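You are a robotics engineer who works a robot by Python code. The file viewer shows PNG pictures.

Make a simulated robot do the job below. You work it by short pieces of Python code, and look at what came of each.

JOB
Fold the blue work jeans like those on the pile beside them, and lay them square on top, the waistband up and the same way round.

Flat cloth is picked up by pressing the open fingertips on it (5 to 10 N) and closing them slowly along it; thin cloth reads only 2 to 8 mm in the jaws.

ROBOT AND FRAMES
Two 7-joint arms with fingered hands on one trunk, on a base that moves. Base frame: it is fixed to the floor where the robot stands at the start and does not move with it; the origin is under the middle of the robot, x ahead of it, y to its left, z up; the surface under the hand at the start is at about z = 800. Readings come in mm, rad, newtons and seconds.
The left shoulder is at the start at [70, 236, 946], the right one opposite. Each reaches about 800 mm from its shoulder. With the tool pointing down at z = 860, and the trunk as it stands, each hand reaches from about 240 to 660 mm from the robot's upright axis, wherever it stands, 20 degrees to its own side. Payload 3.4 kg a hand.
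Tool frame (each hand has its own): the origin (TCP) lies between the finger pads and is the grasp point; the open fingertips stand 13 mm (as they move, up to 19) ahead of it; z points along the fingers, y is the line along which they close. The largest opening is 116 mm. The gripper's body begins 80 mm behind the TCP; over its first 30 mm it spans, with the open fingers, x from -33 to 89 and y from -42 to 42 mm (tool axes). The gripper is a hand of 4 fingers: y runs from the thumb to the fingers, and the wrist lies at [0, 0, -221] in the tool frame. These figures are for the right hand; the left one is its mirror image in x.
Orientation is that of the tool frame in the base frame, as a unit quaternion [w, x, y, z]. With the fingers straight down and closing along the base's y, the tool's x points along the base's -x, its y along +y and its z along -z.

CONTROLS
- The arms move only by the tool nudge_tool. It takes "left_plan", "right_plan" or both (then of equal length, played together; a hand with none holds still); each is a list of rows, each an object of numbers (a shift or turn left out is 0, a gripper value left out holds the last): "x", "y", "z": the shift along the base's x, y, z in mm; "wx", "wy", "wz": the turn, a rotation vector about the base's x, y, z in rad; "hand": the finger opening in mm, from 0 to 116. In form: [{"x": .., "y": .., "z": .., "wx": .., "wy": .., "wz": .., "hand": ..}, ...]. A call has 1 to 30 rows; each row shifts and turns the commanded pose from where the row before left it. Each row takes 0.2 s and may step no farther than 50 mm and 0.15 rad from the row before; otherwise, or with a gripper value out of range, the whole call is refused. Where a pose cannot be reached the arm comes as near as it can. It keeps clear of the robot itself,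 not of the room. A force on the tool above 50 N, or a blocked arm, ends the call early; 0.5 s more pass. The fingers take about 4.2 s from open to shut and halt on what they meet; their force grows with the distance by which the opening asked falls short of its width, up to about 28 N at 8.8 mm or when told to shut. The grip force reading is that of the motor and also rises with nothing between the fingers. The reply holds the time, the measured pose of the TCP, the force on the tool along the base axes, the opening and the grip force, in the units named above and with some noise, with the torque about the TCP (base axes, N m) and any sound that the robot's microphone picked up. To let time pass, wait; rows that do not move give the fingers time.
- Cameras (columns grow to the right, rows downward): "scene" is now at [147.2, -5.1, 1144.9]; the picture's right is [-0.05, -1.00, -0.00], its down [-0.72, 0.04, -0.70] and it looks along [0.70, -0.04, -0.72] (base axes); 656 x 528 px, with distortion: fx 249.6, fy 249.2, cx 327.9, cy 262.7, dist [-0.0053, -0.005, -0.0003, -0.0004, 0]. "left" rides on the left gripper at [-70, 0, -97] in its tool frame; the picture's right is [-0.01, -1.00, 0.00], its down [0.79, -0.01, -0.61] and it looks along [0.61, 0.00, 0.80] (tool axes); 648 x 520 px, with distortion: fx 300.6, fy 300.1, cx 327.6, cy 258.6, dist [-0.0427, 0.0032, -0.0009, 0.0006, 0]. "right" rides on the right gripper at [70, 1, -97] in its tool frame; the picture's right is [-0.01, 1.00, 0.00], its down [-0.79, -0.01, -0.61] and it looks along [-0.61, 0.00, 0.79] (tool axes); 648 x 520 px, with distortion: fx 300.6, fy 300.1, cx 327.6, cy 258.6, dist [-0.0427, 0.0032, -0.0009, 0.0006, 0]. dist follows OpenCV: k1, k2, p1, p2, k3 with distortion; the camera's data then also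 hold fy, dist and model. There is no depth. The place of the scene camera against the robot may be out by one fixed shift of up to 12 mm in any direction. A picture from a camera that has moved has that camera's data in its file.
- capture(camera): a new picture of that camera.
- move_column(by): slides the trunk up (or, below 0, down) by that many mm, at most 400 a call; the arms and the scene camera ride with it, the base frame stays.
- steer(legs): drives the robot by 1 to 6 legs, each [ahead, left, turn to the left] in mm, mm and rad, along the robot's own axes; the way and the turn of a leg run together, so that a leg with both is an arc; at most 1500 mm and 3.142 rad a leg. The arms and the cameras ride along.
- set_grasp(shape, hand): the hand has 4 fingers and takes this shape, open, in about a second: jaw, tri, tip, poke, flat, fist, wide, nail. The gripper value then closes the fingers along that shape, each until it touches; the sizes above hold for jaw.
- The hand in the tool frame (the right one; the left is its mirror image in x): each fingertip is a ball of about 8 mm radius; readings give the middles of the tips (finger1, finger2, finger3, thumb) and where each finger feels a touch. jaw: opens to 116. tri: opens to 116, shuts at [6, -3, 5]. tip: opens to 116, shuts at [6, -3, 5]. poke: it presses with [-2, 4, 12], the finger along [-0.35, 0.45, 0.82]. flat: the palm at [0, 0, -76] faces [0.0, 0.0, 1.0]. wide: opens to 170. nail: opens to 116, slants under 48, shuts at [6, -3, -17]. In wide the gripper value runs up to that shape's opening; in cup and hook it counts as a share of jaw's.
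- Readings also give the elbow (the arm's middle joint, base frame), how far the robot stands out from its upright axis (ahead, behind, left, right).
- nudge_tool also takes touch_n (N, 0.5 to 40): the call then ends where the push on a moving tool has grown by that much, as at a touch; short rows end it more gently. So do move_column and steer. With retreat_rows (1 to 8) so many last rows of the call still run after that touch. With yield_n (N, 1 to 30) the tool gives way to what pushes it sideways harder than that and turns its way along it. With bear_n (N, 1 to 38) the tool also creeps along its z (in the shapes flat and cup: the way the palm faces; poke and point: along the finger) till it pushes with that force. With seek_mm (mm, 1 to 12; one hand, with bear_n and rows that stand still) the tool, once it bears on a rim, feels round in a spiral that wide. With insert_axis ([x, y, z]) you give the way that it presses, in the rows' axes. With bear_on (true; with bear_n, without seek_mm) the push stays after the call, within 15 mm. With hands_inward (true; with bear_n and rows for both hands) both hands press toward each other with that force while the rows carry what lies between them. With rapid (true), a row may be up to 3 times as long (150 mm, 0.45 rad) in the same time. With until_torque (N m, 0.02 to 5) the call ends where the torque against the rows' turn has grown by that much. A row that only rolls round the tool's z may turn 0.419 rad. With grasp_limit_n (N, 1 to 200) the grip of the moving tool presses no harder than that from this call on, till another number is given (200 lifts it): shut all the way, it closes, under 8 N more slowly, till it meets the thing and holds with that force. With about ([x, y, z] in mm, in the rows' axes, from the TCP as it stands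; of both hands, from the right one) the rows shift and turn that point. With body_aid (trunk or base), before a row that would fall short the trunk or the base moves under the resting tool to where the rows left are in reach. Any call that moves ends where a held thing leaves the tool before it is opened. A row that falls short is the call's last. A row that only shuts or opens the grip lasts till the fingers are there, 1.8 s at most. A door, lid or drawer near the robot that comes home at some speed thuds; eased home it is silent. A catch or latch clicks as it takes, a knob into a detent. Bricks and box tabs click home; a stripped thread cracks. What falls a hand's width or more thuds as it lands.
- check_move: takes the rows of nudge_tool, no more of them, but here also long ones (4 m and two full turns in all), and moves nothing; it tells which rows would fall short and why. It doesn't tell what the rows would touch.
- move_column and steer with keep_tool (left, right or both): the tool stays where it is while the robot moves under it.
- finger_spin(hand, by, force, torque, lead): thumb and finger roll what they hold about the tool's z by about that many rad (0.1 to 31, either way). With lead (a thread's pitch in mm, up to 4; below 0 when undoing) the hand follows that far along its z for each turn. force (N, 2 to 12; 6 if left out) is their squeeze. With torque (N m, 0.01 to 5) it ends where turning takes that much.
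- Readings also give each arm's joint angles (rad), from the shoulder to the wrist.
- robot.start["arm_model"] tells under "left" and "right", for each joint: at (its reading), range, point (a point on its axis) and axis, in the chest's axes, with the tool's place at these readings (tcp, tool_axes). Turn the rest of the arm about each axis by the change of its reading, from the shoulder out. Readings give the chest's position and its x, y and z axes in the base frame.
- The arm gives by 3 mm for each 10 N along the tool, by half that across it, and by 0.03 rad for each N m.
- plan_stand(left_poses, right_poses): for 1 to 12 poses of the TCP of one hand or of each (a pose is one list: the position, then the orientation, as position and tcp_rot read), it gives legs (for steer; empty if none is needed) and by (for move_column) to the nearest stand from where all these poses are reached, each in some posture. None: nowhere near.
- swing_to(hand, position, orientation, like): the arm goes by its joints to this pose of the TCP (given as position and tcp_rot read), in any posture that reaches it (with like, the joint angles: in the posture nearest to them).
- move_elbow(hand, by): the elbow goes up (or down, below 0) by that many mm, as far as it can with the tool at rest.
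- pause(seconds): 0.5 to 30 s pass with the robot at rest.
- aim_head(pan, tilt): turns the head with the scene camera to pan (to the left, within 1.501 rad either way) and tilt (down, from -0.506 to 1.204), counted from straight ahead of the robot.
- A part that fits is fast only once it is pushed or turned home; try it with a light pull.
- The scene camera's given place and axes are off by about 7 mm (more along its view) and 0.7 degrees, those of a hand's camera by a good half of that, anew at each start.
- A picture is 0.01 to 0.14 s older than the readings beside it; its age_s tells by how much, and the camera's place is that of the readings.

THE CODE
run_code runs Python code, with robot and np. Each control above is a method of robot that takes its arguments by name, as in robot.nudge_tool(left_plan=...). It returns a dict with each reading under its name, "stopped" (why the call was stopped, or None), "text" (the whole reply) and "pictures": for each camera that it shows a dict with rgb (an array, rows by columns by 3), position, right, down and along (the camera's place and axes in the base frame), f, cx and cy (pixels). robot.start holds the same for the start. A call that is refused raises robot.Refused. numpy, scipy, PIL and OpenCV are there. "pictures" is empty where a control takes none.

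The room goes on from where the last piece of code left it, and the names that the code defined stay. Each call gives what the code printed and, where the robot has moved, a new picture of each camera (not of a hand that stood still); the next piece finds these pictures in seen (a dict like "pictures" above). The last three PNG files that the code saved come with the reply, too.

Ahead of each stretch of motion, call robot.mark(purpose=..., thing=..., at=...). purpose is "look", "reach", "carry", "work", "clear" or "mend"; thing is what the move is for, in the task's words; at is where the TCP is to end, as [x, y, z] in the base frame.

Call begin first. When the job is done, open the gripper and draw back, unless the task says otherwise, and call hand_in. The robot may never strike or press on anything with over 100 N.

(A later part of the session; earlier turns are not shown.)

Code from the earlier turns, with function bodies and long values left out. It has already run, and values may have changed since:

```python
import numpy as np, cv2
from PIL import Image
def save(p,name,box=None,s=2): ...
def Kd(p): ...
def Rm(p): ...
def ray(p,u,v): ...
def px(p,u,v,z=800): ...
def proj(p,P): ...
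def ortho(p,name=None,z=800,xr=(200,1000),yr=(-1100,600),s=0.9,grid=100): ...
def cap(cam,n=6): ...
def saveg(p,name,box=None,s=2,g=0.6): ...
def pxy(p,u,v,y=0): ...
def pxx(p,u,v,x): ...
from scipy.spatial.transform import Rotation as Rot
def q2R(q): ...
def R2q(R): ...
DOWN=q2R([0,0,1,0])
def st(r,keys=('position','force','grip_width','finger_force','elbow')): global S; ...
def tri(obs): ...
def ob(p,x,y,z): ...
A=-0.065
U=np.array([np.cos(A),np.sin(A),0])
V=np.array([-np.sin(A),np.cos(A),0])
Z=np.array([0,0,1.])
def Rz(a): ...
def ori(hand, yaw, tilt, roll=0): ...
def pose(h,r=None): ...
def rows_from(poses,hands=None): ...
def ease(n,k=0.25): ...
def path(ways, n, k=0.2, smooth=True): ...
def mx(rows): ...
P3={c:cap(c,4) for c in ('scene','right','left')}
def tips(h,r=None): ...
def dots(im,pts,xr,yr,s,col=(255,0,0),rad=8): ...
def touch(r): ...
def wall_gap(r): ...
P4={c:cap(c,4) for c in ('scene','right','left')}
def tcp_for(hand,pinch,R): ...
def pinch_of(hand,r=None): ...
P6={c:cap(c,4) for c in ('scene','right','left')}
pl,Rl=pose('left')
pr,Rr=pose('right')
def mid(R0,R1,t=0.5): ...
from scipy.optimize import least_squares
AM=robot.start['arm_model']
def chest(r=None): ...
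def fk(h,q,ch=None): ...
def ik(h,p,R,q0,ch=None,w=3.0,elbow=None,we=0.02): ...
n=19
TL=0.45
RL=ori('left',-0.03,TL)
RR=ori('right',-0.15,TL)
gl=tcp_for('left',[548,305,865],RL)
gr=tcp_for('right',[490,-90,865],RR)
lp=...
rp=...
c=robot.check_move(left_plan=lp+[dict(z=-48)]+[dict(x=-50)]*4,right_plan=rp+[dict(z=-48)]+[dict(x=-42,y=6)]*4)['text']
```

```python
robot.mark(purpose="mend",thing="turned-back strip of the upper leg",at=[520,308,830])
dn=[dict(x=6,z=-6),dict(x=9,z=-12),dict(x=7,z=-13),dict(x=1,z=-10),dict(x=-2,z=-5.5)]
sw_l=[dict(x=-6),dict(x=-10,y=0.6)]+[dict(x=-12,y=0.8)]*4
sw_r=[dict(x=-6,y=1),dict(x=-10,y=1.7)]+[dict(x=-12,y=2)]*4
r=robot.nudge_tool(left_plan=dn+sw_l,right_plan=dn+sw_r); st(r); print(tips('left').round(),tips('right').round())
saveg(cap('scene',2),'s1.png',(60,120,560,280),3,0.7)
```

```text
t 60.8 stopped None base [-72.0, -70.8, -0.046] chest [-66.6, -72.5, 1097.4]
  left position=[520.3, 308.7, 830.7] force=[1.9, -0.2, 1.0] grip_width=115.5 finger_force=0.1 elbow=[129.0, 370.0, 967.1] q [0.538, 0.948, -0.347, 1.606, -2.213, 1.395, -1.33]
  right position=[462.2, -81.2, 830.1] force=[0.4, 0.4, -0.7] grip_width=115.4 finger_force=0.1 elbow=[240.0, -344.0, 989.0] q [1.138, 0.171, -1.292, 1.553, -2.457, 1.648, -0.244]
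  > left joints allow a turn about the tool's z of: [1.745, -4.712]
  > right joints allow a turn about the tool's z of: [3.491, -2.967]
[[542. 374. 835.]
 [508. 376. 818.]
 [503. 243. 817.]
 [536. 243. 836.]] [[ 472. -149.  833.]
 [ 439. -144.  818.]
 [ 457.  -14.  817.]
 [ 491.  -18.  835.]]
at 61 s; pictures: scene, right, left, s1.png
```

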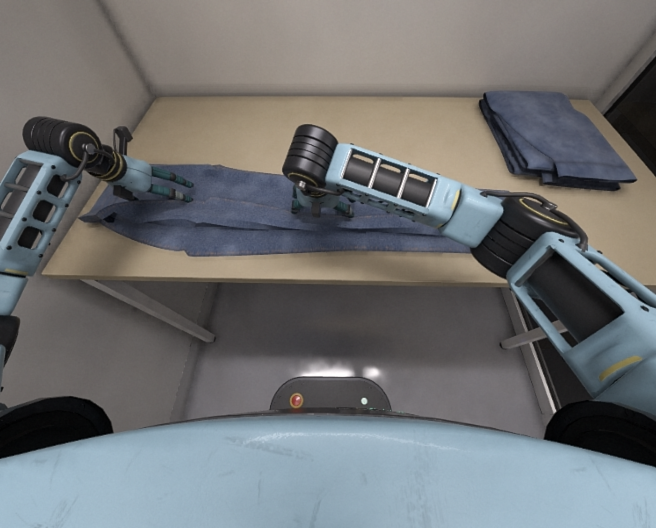

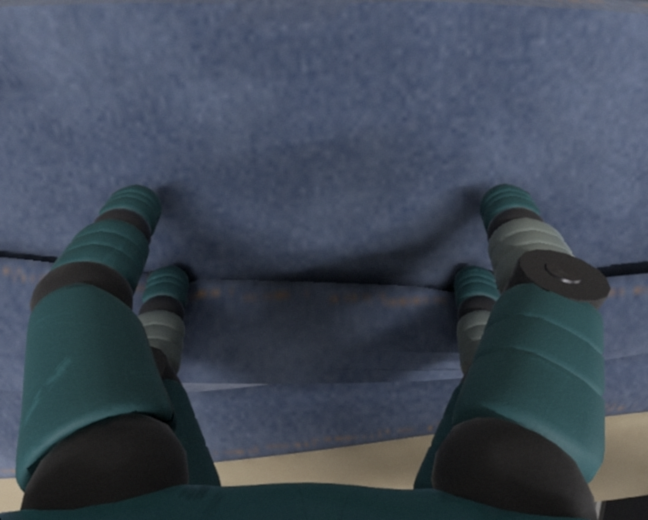

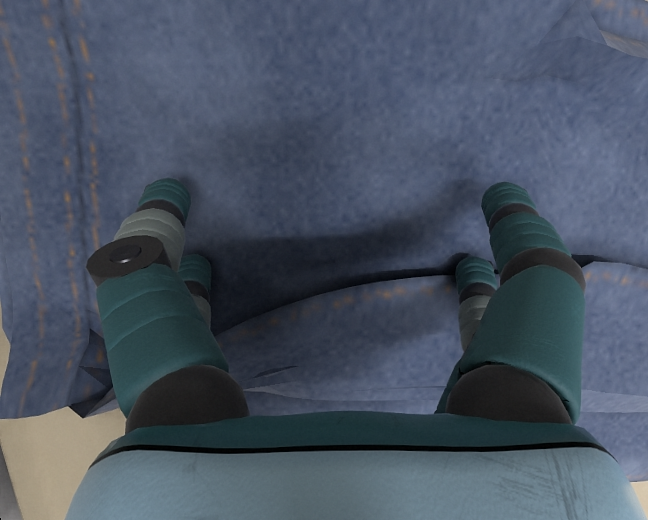

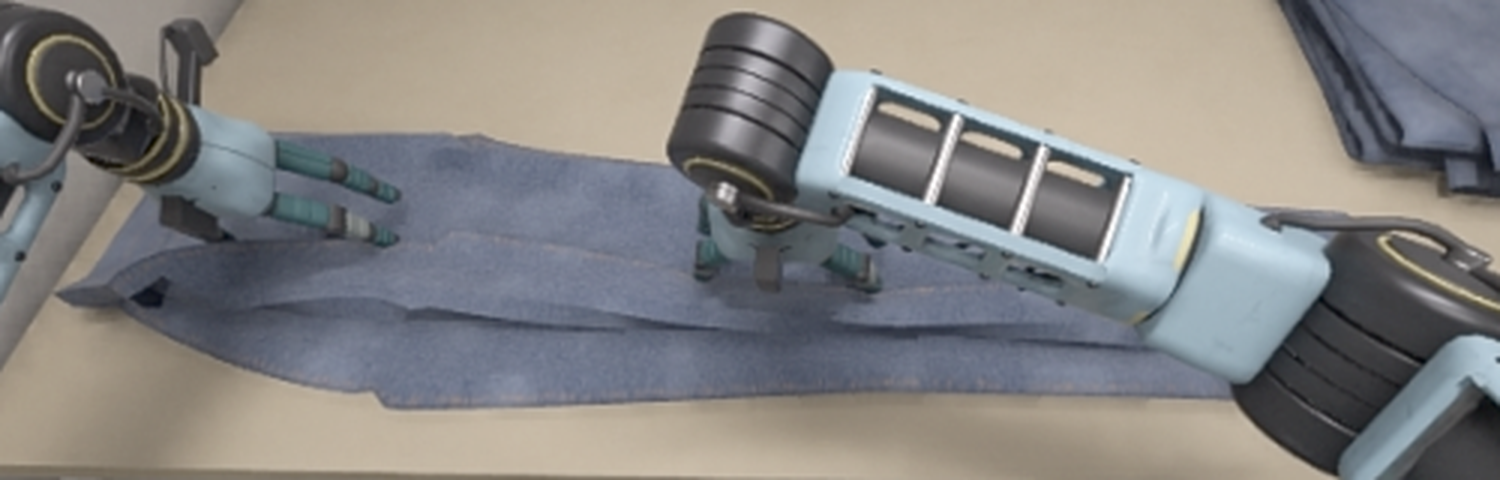

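```python
robot.mark(purpose="mend",thing="turned-back strip of the upper leg",at=[370,318,835])
sw_l=[dict(x=-8,y=0.5)]+[dict(x=-14,y=0.9)]*9+[dict(x=-10,z=2),dict(x=-6,z=4)]
sw_r=[dict(x=-7,y=1)]+[dict(x=-11,y=1.5)]*9+[dict(x=-8,z=2),dict(x=-5,z=4)]
r=robot.nudge_tool(left_plan=sw_l,right_plan=sw_r); st(r); print(tips('left').round(),tips('right').round(),wall_gap(r))
P8={c:cap(c,3) for c in ('scene','right','left')}
saveg(P8['scene'],'s1.png',(60,120,560,280),3,0.7)
```

```text
t 63.8 stopped None base [-72.0, -70.8, -0.046] chest [-67.7, -72.4, 1097.1]
  left position=[369.7, 317.6, 836.4] force=[2.0, -0.3, 1.1] grip_width=115.5 finger_force=0.0 elbow=[-15.0, 407.0, 982.0] q [-0.518, 1.07, 0.532, 2.206, -2.098, 1.363, -1.223]
  right position=[343.2, -67.0, 836.1] force=[-0.1, -0.3, -1.3] grip_width=115.4 finger_force=0.0 elbow=[248.0, -358.0, 1016.0] q [1.264, 0.225, -1.524, 1.962, -2.304, 1.763, 0.182]
  > left joints allow a turn about the tool's z of: [1.92, -4.887]
  > right joints allow a turn about the tool's z of: [3.142, -3.491]
[[391. 382. 841.]
 [357. 385. 824.]
 [352. 252. 823.]
 [386. 251. 841.]] [[ 354. -135.  839.]
 [ 320. -130.  824.]
 [ 338.    1.  823.]
 [ 372.   -4.  841.]] 76
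at 64 s; pictures: scene, right, left, s1.png
```

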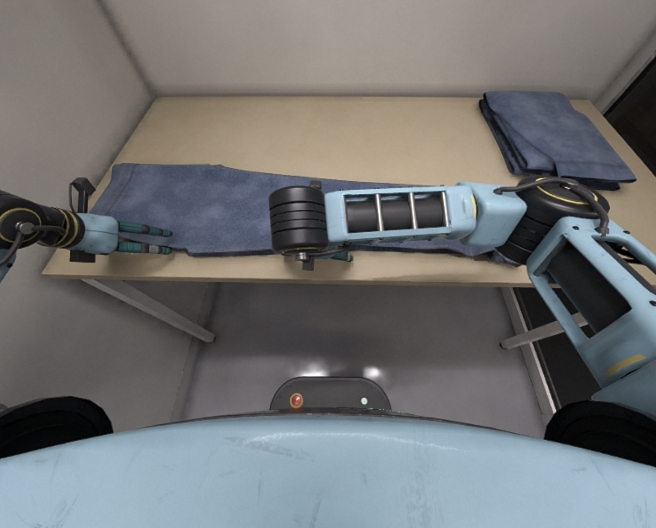

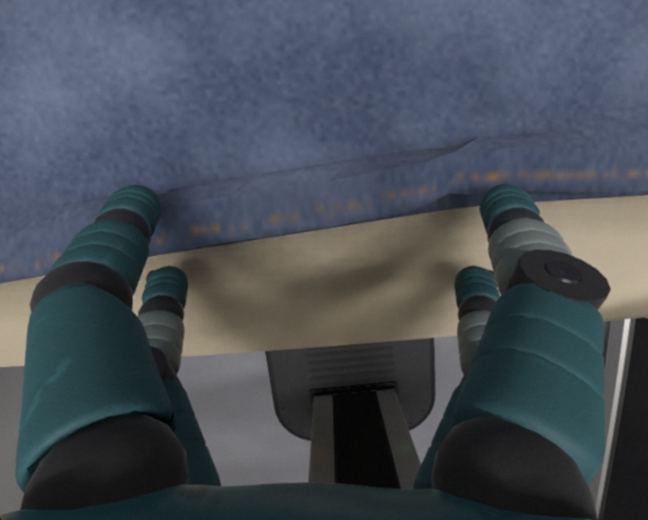

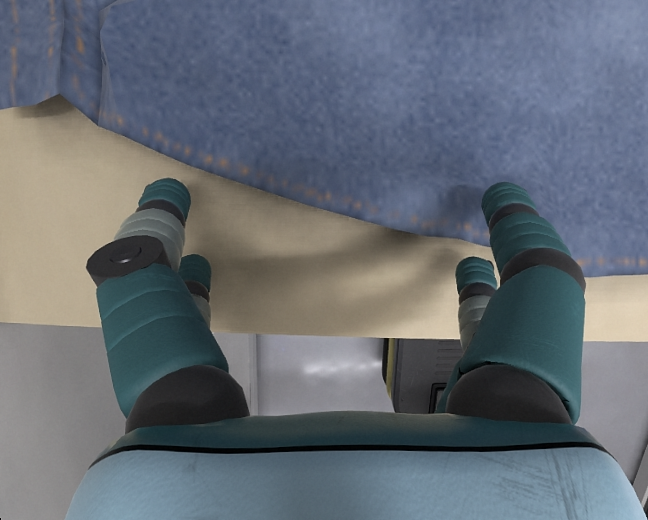

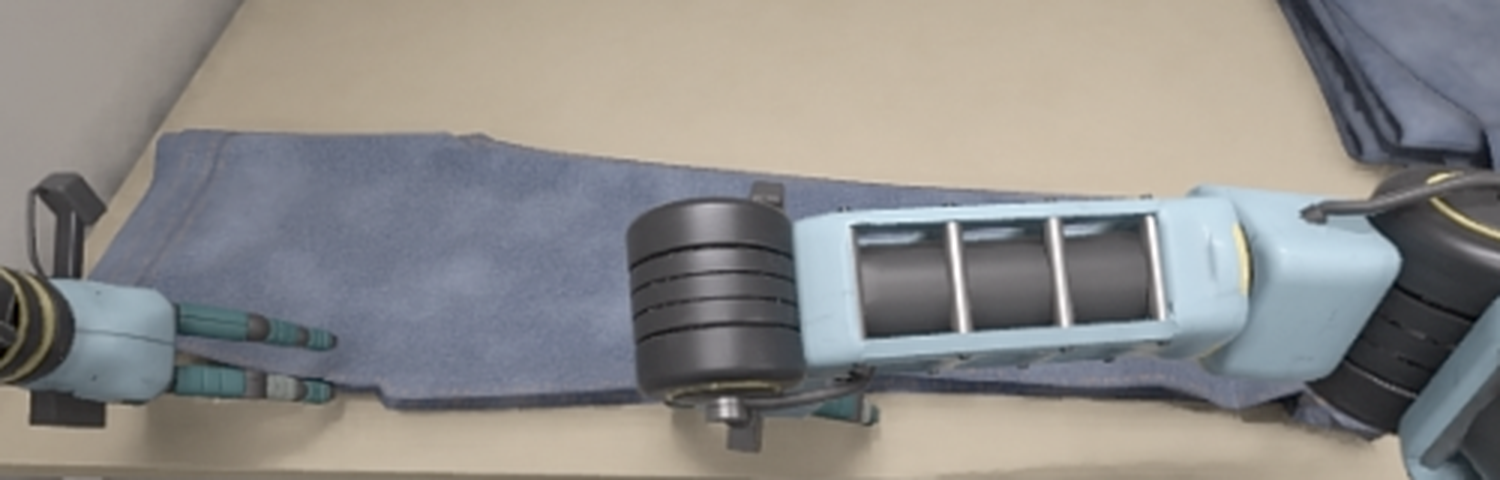

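```python
def uv(P): P=np.asarray(P,float); return np.array([P[...,:3]@U,P[...,:3]@V]).T
def W(u,v,z): return u*U+v*V+z*Z
saveg(P6['left'],'l0.png',(270,0,400,140),6,1.0)
a=ortho(P3['right'],z=845,xr=(780,980),yr=(-720,-560),s=3.5,grid=20)
b=ortho(P4['right'],z=845,xr=(460,660),yr=(-760,-560),s=3.5,grid=20)
Image.fromarray((255*(np.hstack([a,b])/255.)**0.6).astype(np.uint8)).save('o0.png')
print(P3['right']['position'],P4['right']['position'])
print('table corner',px(P6['left'],323,97,800).round(),px(P6['scene'],156,97,800).round())
for v in (5,50,90): print(pxx(P6['left'],318,v,1040).round())
for u,v in ((88,0),(120,50),(148,92)): print(pxx(P6['scene'],u,v,1040).round())
```

```text
[ 894.5 -528.6  992. ] [ 592.9 -485.1 1092.6]
table corner [1014.  489.  800.] [1039.  490.  800.]
[1040.  502.  954.]
[1040.  502.  882.]
[1040.  503.  808.]
[1040.  533. 1058.]
[1040.  522.  941.]
[1040.  509.  817.]
at 64 s; pictures: l0.png, o0.png
```

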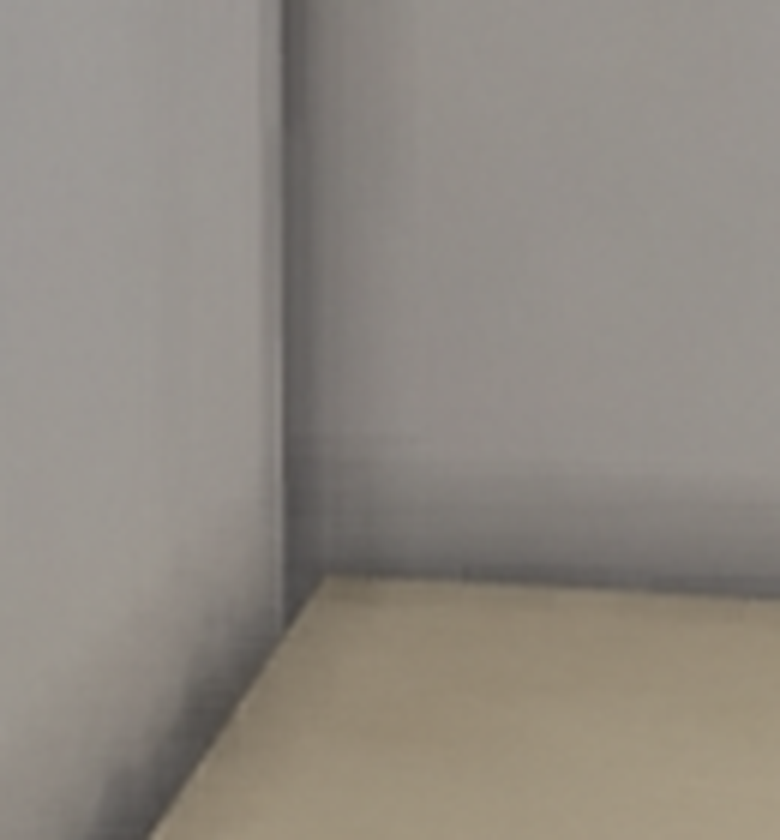

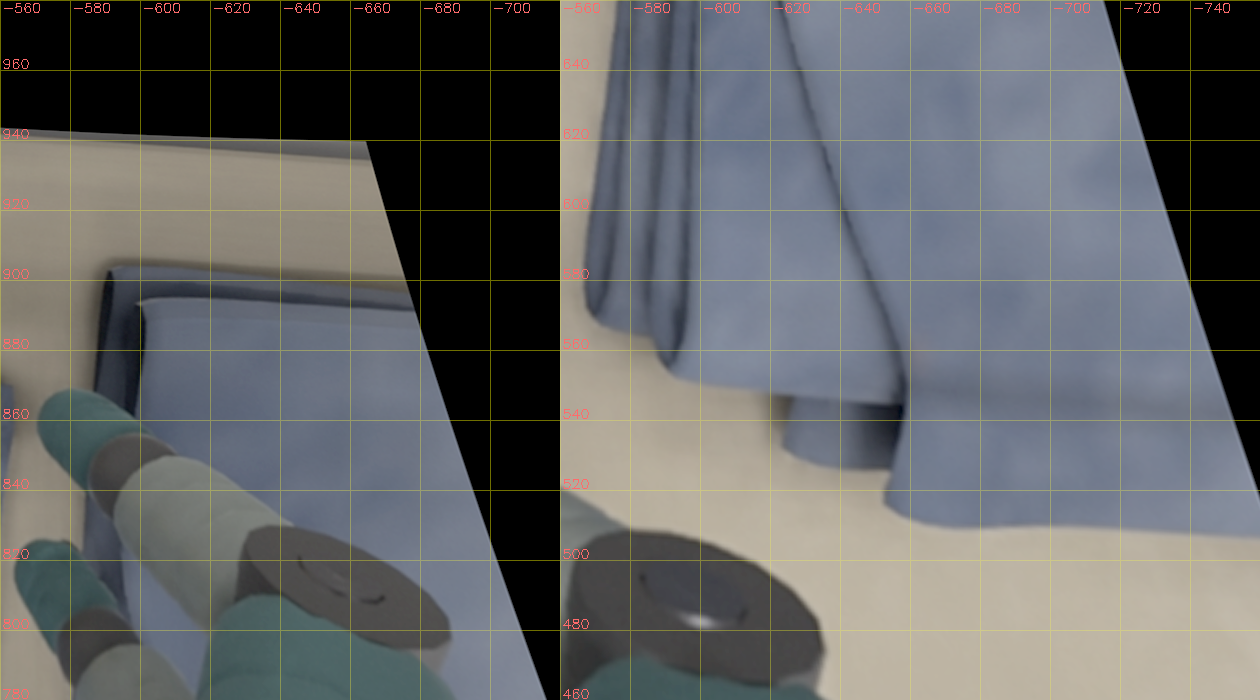

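```python
pl,Rl=pose('left'); pr,Rr=pose('right'); n=14
RL=ori('left',A,0); RR=ori('right',A,0)
gl=np.array([435,432,940.]); gr=np.array([300,-490,950.])
lp=rows_from(path([(0,pl,Rl),(0.4,np.array([390,355,905.]),mid(Rl,RL,0.4)),(1,gl,RL)],n,0.2))
rp=rows_from(path([(0,pr,Rr),(0.35,np.array([345,-200,915.]),mid(Rr,RR,0.35)),(1,gr,RR)],n,0.2),[90]*n)
print(mx(lp),mx(rp))
c=robot.check_move(left_plan=lp,right_plan=rp)['text']; print(c)
if c.startswith('every'):
    robot.mark(purpose="reach",thing="hems of the jeans",at=[430,-496,950])
    r=robot.nudge_tool(left_plan=lp,right_plan=rp); st(r); print(wall_gap(r),r['stands out'])
    P9a={c:cap(c,3) for c in ('scene',)}
    r=robot.steer(legs=[[130,0,-0.012]]); st(r); print(wall_gap(r),r['stands out'])
    P9={c:cap(c,3) for c in ('scene','right','left')}
    ortho(P9a['scene'],'o0.png',z=810,xr=(250,750),yr=(-700,600),s=1.2)
    ortho(P9['scene'],'o1.png',z=810,xr=(250,750),yr=(-700,600),s=1.2)
```

```text
(np.float64(18.9), np.float64(0.04)) (np.float64(42.3), np.float64(0.041))
every row is in reach
left fingertips at the last pose, as now bent (base frame): [[459.0, 496.0, 935.0], [421.0, 499.0, 935.0], [412.0, 367.0, 935.0], [450.0, 365.0, 936.0]]
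right fingertips at the last pose, as now bent (base frame): [[314.0, -557.0, 945.0], [277.0, -555.0, 945.0], [285.0, -423.0, 945.0], [323.0, -425.0, 946.0]]
t 67.1 stopped None base [-72.0, -70.8, -0.046] chest [-67.6, -73.8, 1096.0]
  left position=[435.9, 431.0, 940.5] force=[0.2, -0.5, 0.1] grip_width=115.5 finger_force=0.0 elbow=[131.0, 388.0, 1187.0] q [-0.698, 2.063, 0.478, 1.22, -1.122, 1.442, -1.686]
  right position=[299.9, -490.4, 950.5] force=[-0.1, 0.7, 0.3] grip_width=90.5 finger_force=0.0 elbow=[16.0, -587.0, 1100.0] q [1.321, 1.531, -1.072, 1.988, -1.475, 1.792, -1.08]
  > left joints allow a turn about the tool's z of: [1.222, -5.061]
  > right joints allow a turn about the tool's z of: [4.014, -1.92]
85 [580.0, 260.0, 600.0, 570.0]
t 69.2 stopped None base [66.7, -77.9, -0.048] chest [65.9, -80.2, 1096.0]
  left position=[572.8, 421.2, 940.9] force=[0.5, -0.1, 0.3] grip_width=115.5 finger_force=0.0 elbow=[268.0, 381.0, 1187.0] q [-0.696, 2.061, 0.476, 1.223, -1.126, 1.44, -1.684]
  right position=[430.7, -499.2, 951.0] force=[0.5, 1.1, 0.3] grip_width=90.5 finger_force=0.0 elbow=[148.0, -593.0, 1100.0] q [1.321, 1.524, -1.072, 1.984, -1.475, 1.801, -1.077]
83 [580.0, 260.0, 600.0, 570.0]
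at 69 s; pictures: scene, right, left, o0.png, o1.png
```

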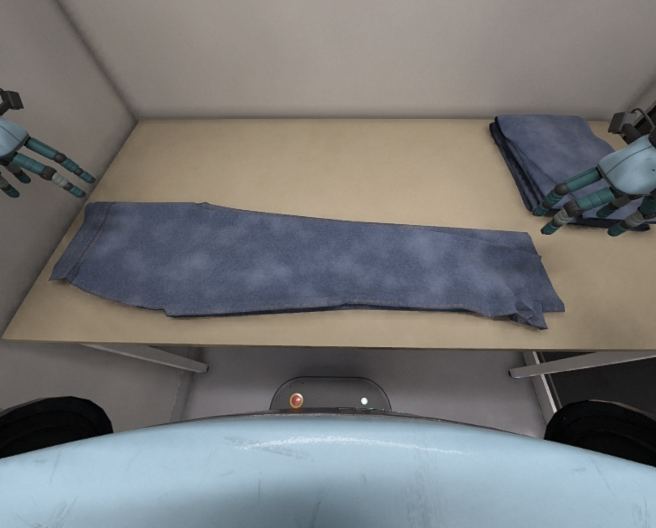

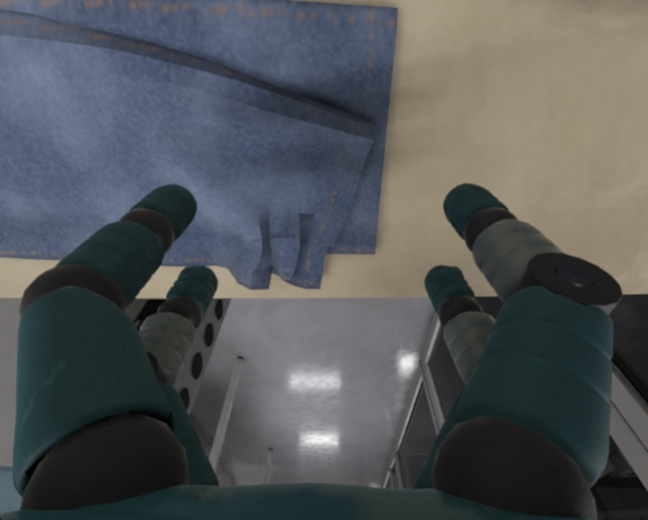

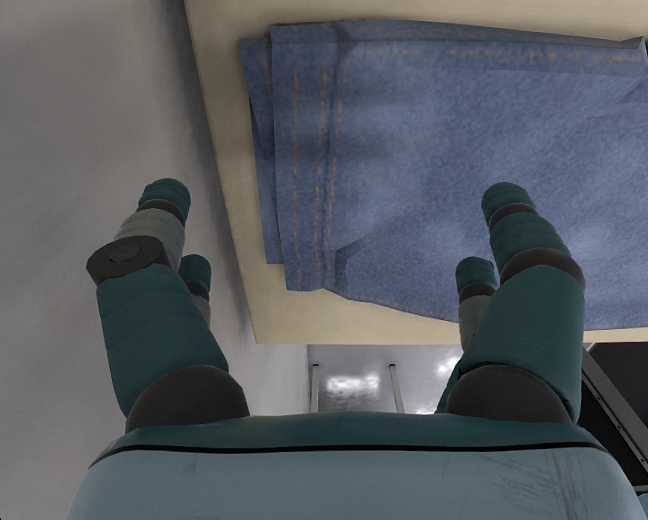

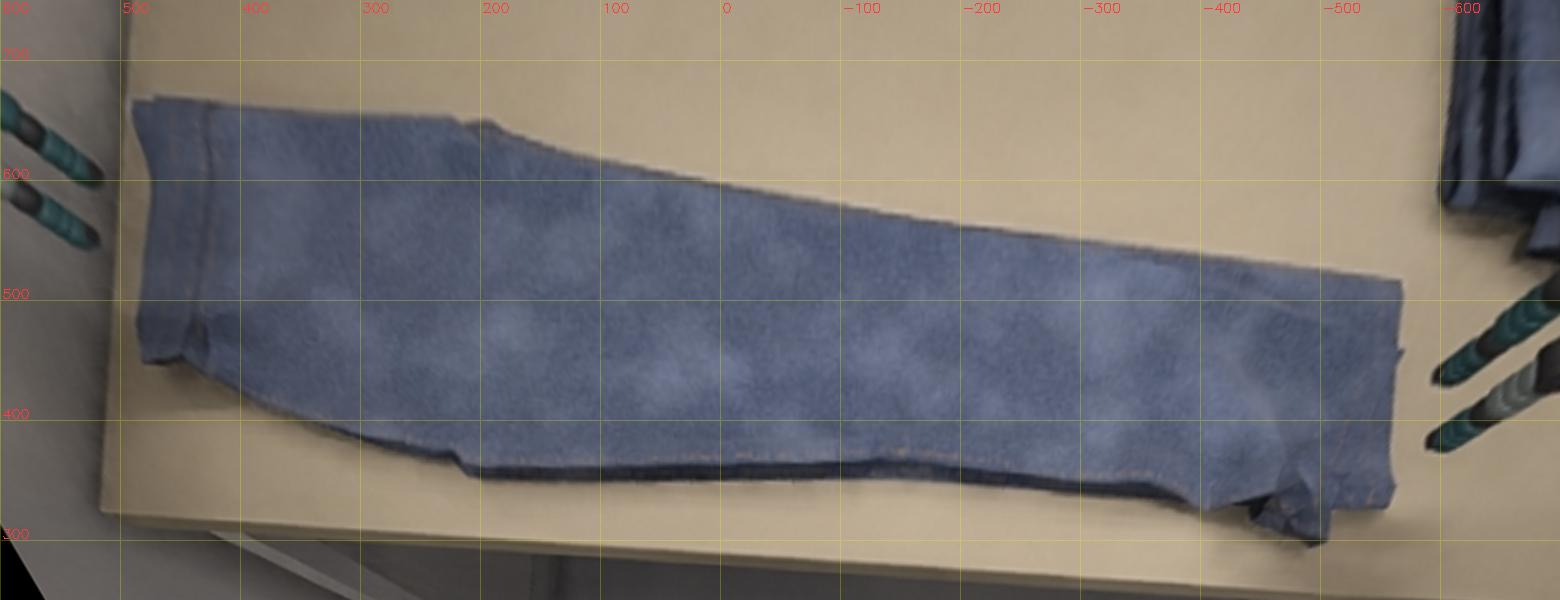

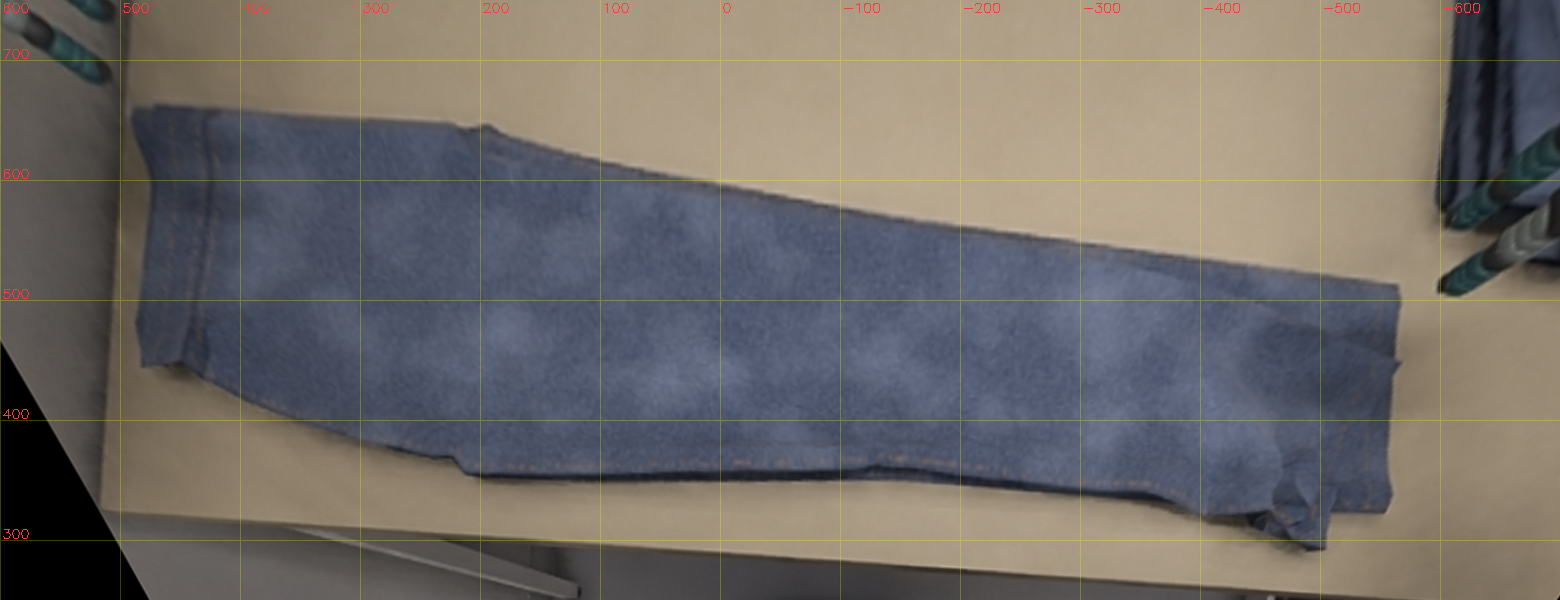

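```python
saveg(P9['right'],'r0.png',(130,0,450,310),4,0.7)
saveg(P9['scene'],'s1.png',(450,220,590,340),9,0.7)
a=ortho(P9['right'],z=810,xr=(250,550),yr=(-600,-300),s=3,grid=50); Image.fromarray(a).save('o0.png')
```

```text
at 69 s; pictures: r0.png, s1.png, o0.png
```

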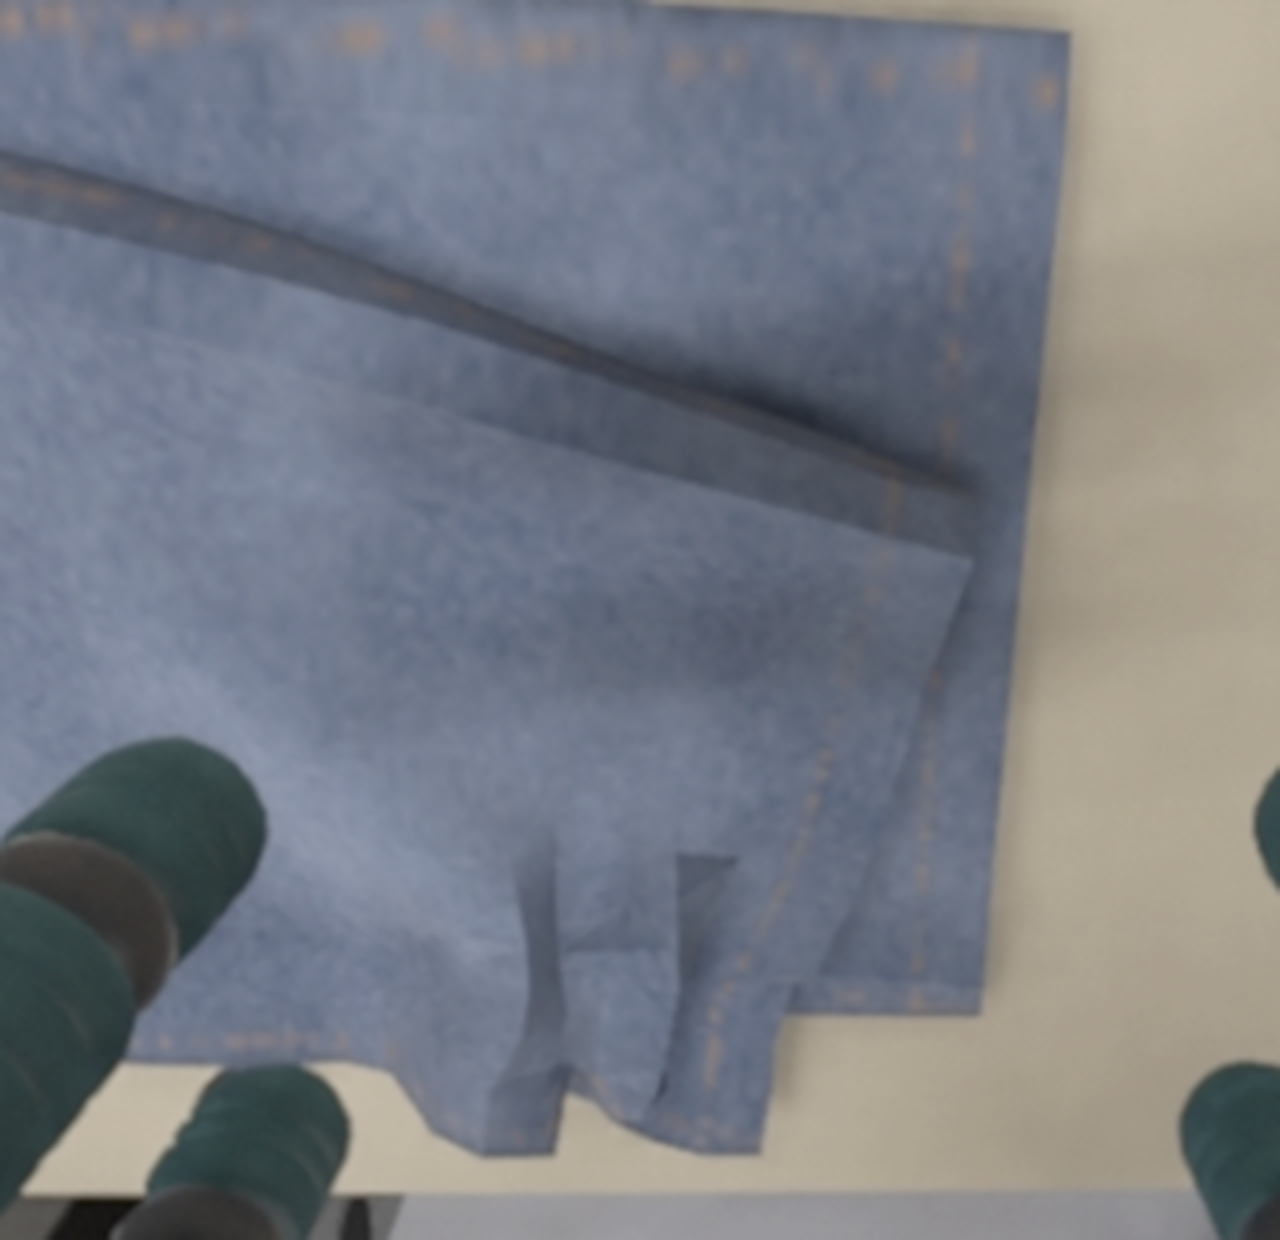

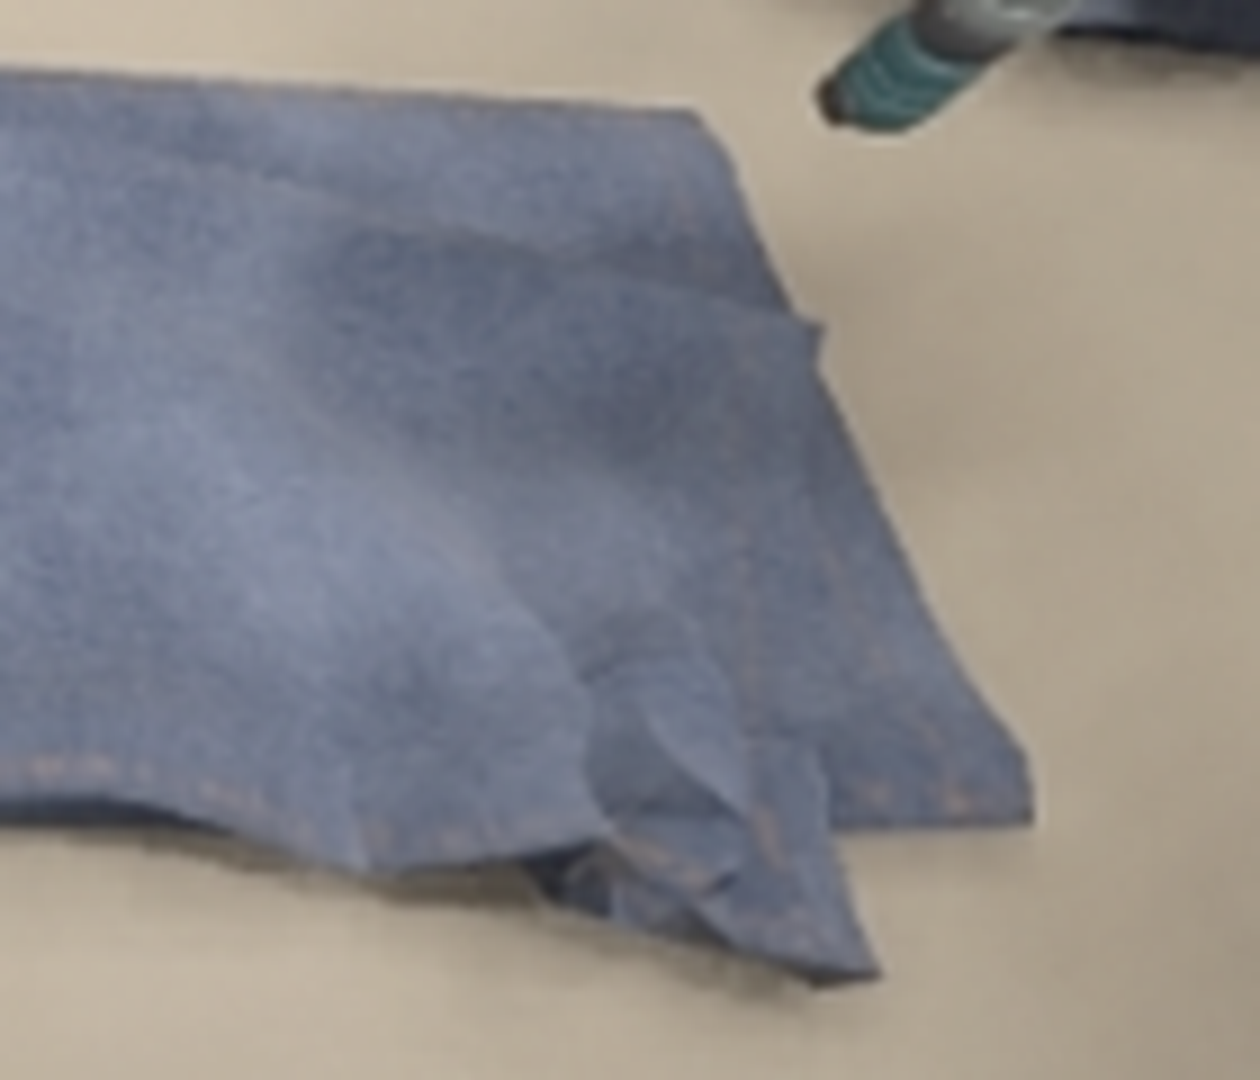

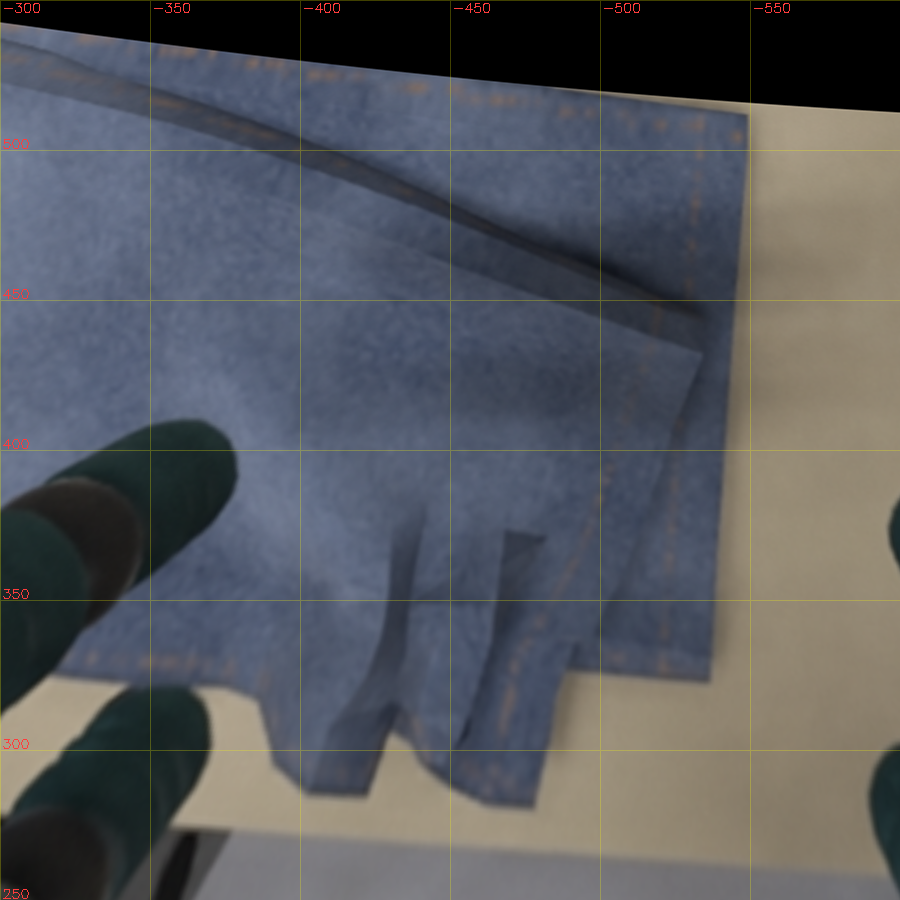

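```python
def ori2(hand,yaw,lean,tilt=0):
    # lean>0: fingers point toward the hand's left (+y at yaw 0); closing axis lies in that plane
    base=DOWN if hand=='left' else Rz(np.pi)*DOWN
    return Rz(yaw)*Rot.from_rotvec([lean,0,0])*Rot.from_rotvec([0,-tilt,0])*base
pr,Rr=pose('right'); n=8
RR=ori2('right',-0.3,0.35)
print(RR.apply([0,0,1]),RR.apply([0,1,0]))
gr=np.array([368,-488,832.])-RR.apply([0,53,4.5])
rp=rows_from(path([(0,pr,Rr),(0.7,gr+[3,-3,25],RR),(1,gr,RR)],n,0.25)); print(mx(rp),gr)
c=robot.check_move(right_plan=rp+[dict(z=-18),dict(x=45,y=-40,wz=0.2)])['text']; print(c)
if c.startswith('every'):
    robot.mark(purpose="mend",thing="pleat at the upper leg's hem",at=(gr-[0,0,17]).round().tolist())
    r=robot.nudge_tool(right_plan=rp); st(r)
    r=robot.nudge_tool(right_plan=[dict(z=-4)]*3+[dict(z=-1.5)]*6,touch_n=3); st(r); print(tips('right').round(1))
    a=ortho(cap('right',2),z=810,xr=(250,550),yr=(-600,-300),s=3,grid=50); dots(a,tips('right'),(250,550),(-600,-300),3); Image.fromarray(a).save('o0.png')
```

```text
[ 0.10133323  0.32758279 -0.93937271] [-0.27760362 -0.89741703 -0.34289781]
(np.float64(27.2), np.float64(0.098)) [ 382.25699223 -441.91101998  854.400761  ]
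every row is in reach
right fingertips at the last pose, as now bent (base frame): [[442.0, -531.0, 813.0], [404.0, -527.0, 813.0], [414.0, -428.0, 849.0], [452.0, -432.0, 849.0]]
t 71.4 stopped None base [66.7, -77.9, -0.048] chest [66.0, -80.2, 1096.0]
  left position=[573.4, 421.1, 940.7] force=[0.5, -0.2, 0.4] grip_width=115.5 finger_force=0.0 elbow=[268.0, 381.0, 1188.0] q [-0.698, 2.063, 0.478, 1.22, -1.124, 1.44, -1.686]
  right position=[382.5, -442.0, 854.3] force=[-0.2, 1.7, 0.0] grip_width=90.5 finger_force=0.0 elbow=[69.0, -588.0, 1122.0] q [1.143, 1.84, -1.316, 2.225, -1.285, 1.18, -1.011]
  > right joints allow a turn about the tool's z of: [4.014, -1.92]
t 73.9 stopped stopped in row 9 (right hand): the force on the tool changed by as much as was asked; the commanded pose now lies on the row's line, as far along as the tool got base [66.7, -77.9, -0.048] chest [66.0, -80.1, 1095.9]
  left position=[573.4, 421.3, 940.6] force=[0.3, 0.1, 0.1] grip_width=115.5 finger_force=0.0 elbow=[268.0, 381.0, 1188.0] q [-0.698, 2.063, 0.478, 1.22, -1.124, 1.44, -1.686]
  right position=[382.5, -442.0, 836.0] force=[0.6, 1.2, 2.0] grip_width=88.9 finger_force=0.0 elbow=[74.0, -589.0, 1120.0] q [1.11, 1.822, -1.344, 2.218, -1.323, 1.131, -1.012]
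  > right joints allow a turn about the tool's z of: [4.014, -1.92]
  > stopped in row 9 (right hand): the force on the tool changed by as much as was asked; the commanded pose now lies on the row's line, as far along as the tool got
[[ 386.2 -494.4  814.4]
 [ 350.7 -482.9  814.6]
 [ 379.  -386.3  849.4]
 [ 415.  -398.2  848.5]]
at 74 s; pictures: scene, right, o0.png
```

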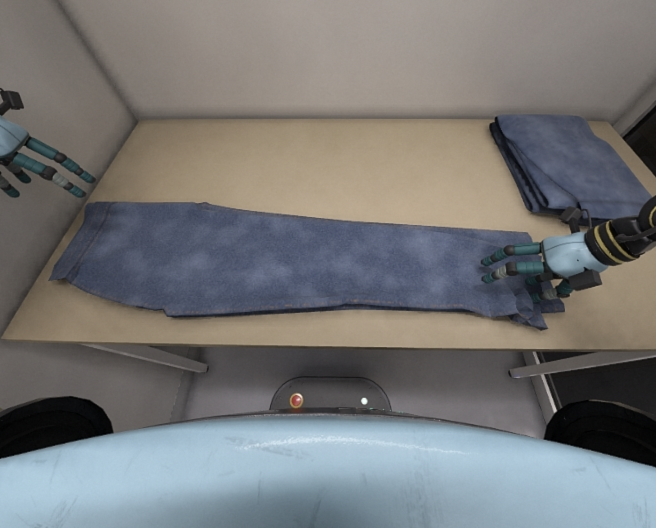

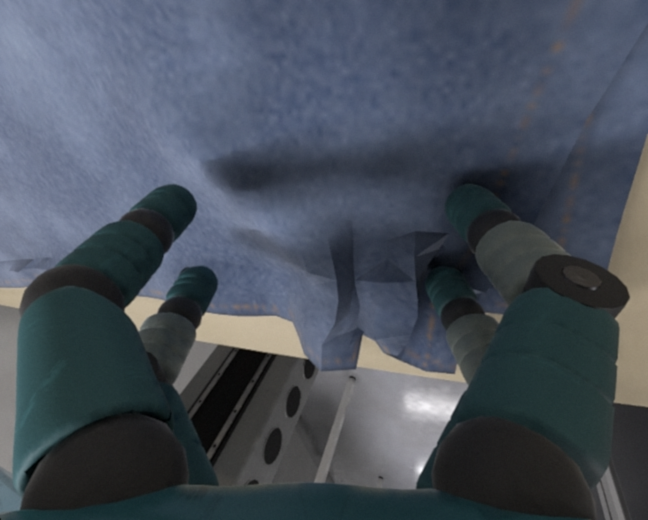

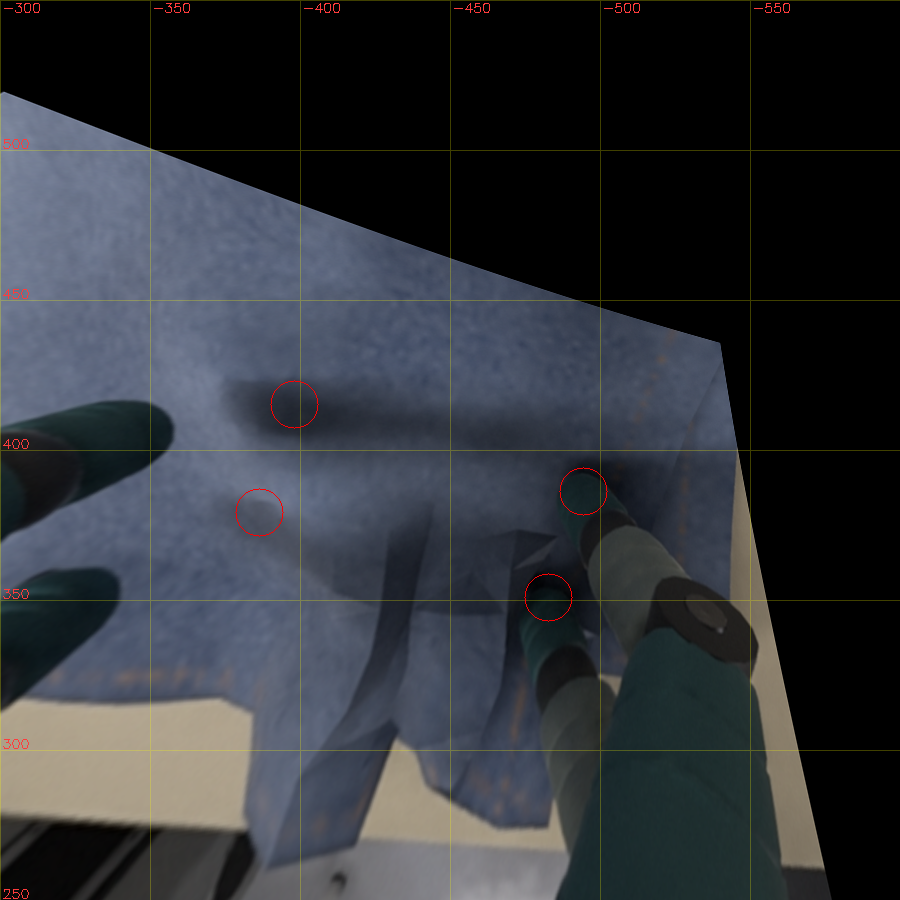

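```python
pr,Rr=pose('right'); tp=tips('right')[:2].mean(0)
robot.mark(purpose="mend",thing="pleat at the upper leg's hem",at=(pr+[20,-20,0]).round().tolist())
r=robot.nudge_tool(right_plan=[dict(x=4,y=-3.6,wz=0.022)]*6,about=(tp-pr).tolist()); st(r); print(tips('right').round(1))
a=ortho(cap('right',2),z=810,xr=(250,550),yr=(-600,-300),s=2.5,grid=50); dots(a,tips('right'),(250,550),(-600,-300),2.5)
b=ortho(cap('scene',3),z=810,xr=(250,550),yr=(-600,-300),s=2.5,grid=50)
Image.fromarray(np.hstack([a,b])).save('o0.png')
```

```text
t 75.8 stopped None base [66.7, -77.9, -0.048] chest [65.9, -79.9, 1096.0]
  left position=[573.2, 421.4, 940.6] force=[0.6, -0.3, -0.2] grip_width=115.5 finger_force=0.1 elbow=[268.0, 381.0, 1188.0] q [-0.698, 2.063, 0.478, 1.22, -1.124, 1.44, -1.686]
  right position=[400.1, -461.8, 836.9] force=[-1.2, 2.8, 1.5] grip_width=89.9 finger_force=0.2 elbow=[93.0, -593.0, 1111.0] q [1.115, 1.742, -1.325, 2.066, -1.267, 1.215, -1.211]
  > right joints allow a turn about the tool's z of: [4.189, -1.745]
[[ 411.2 -512.5  813.5]
 [ 373.2 -505.1  814.5]
 [ 389.5 -407.2  850.9]
 [ 426.7 -414.4  849.9]]
at 76 s; pictures: scene, right, o0.png
```

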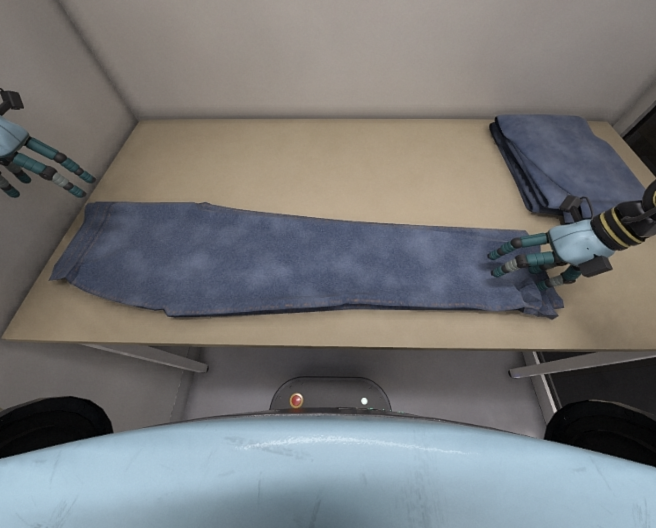

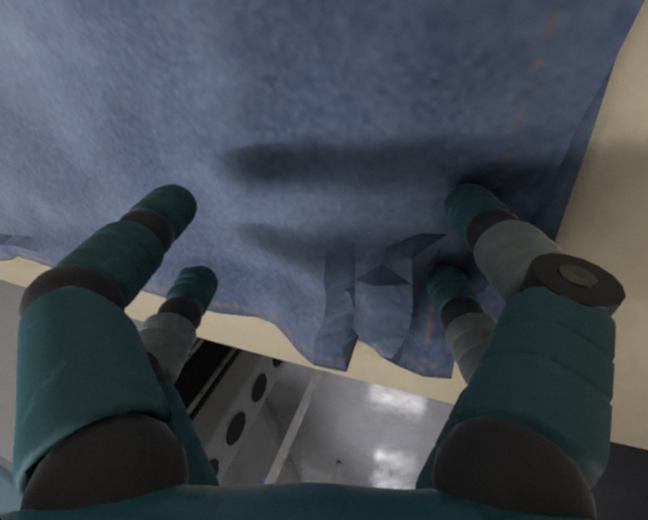

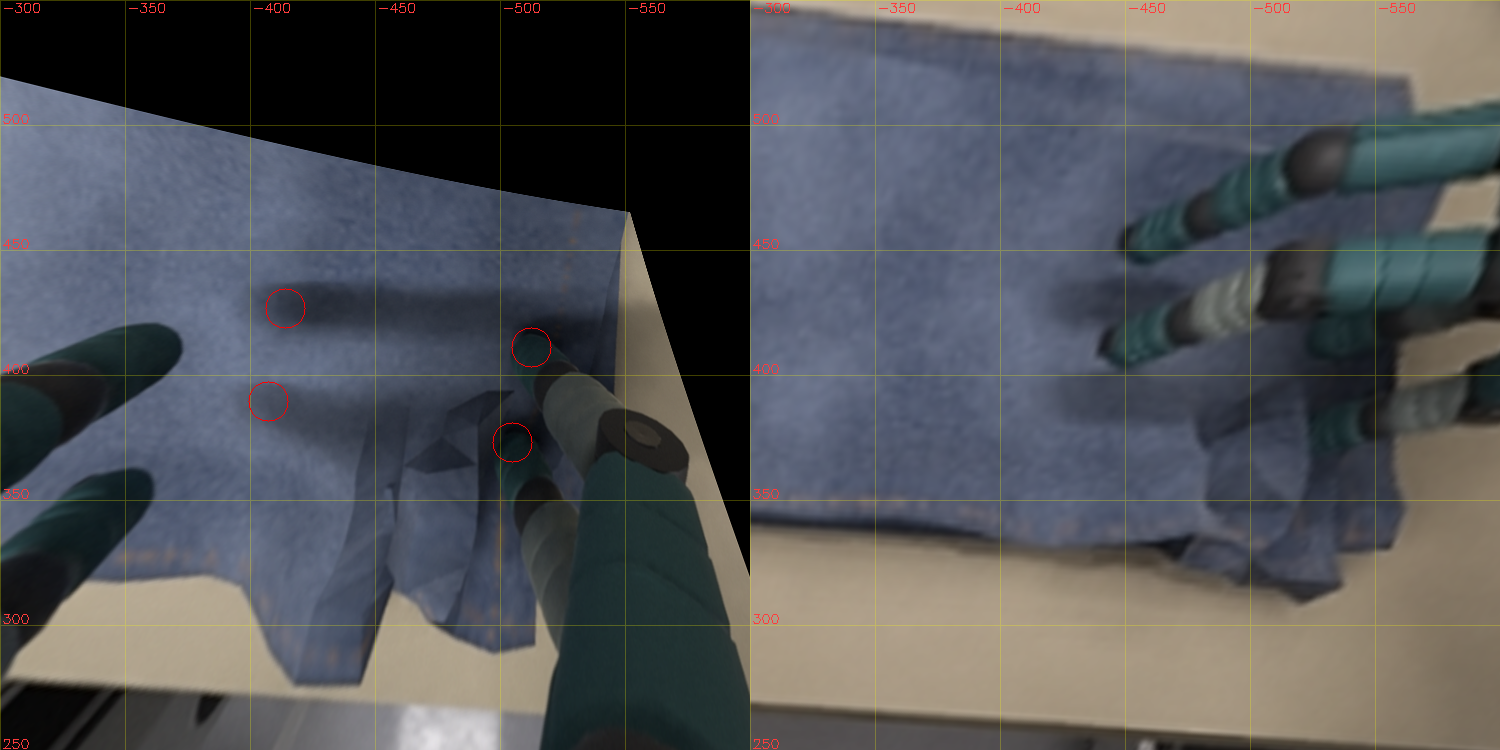

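```python
pr,Rr=pose('right'); tp=tips('right')[:2].mean(0)
robot.mark(purpose="mend",thing="pleat at the upper leg's hem",at=(pr+[15,-20,0]).round().tolist())
r=robot.nudge_tool(right_plan=[dict(x=3.6,y=-3.4,wz=0.018)]*6,about=(tp-pr).tolist()); st(r); print(tips('right').round(1))
a=ortho(cap('right',2),z=810,xr=(250,550),yr=(-600,-300),s=2.5,grid=50); dots(a,tips('right'),(250,550),(-600,-300),2.5)
b=ortho(cap('scene',3),z=810,xr=(250,550),yr=(-600,-300),s=2.5,grid=50)
Image.fromarray(np.hstack([a,b])).save('o0.png')
```

```text
t 77.4 stopped None base [66.7, -77.9, -0.048] chest [65.8, -79.5, 1096.0]
  left position=[573.2, 421.7, 940.5] force=[0.7, 0.1, 0.1] grip_width=115.5 finger_force=0.0 elbow=[268.0, 381.0, 1188.0] q [-0.698, 2.063, 0.478, 1.22, -1.124, 1.44, -1.686]
  right position=[416.7, -481.7, 836.4] force=[-1.4, 3.6, 2.5] grip_width=89.7 finger_force=0.0 elbow=[114.0, -595.0, 1102.0] q [1.117, 1.66, -1.302, 1.923, -1.251, 1.302, -1.363]
  > right joints allow a turn about the tool's z of: [4.363, -1.571]
[[ 432.3 -530.1  813.5]
 [ 394.6 -527.8  814.3]
 [ 400.6 -428.5  850.5]
 [ 438.4 -431.8  849.3]]
at 77 s; pictures: scene, right, o0.png
```

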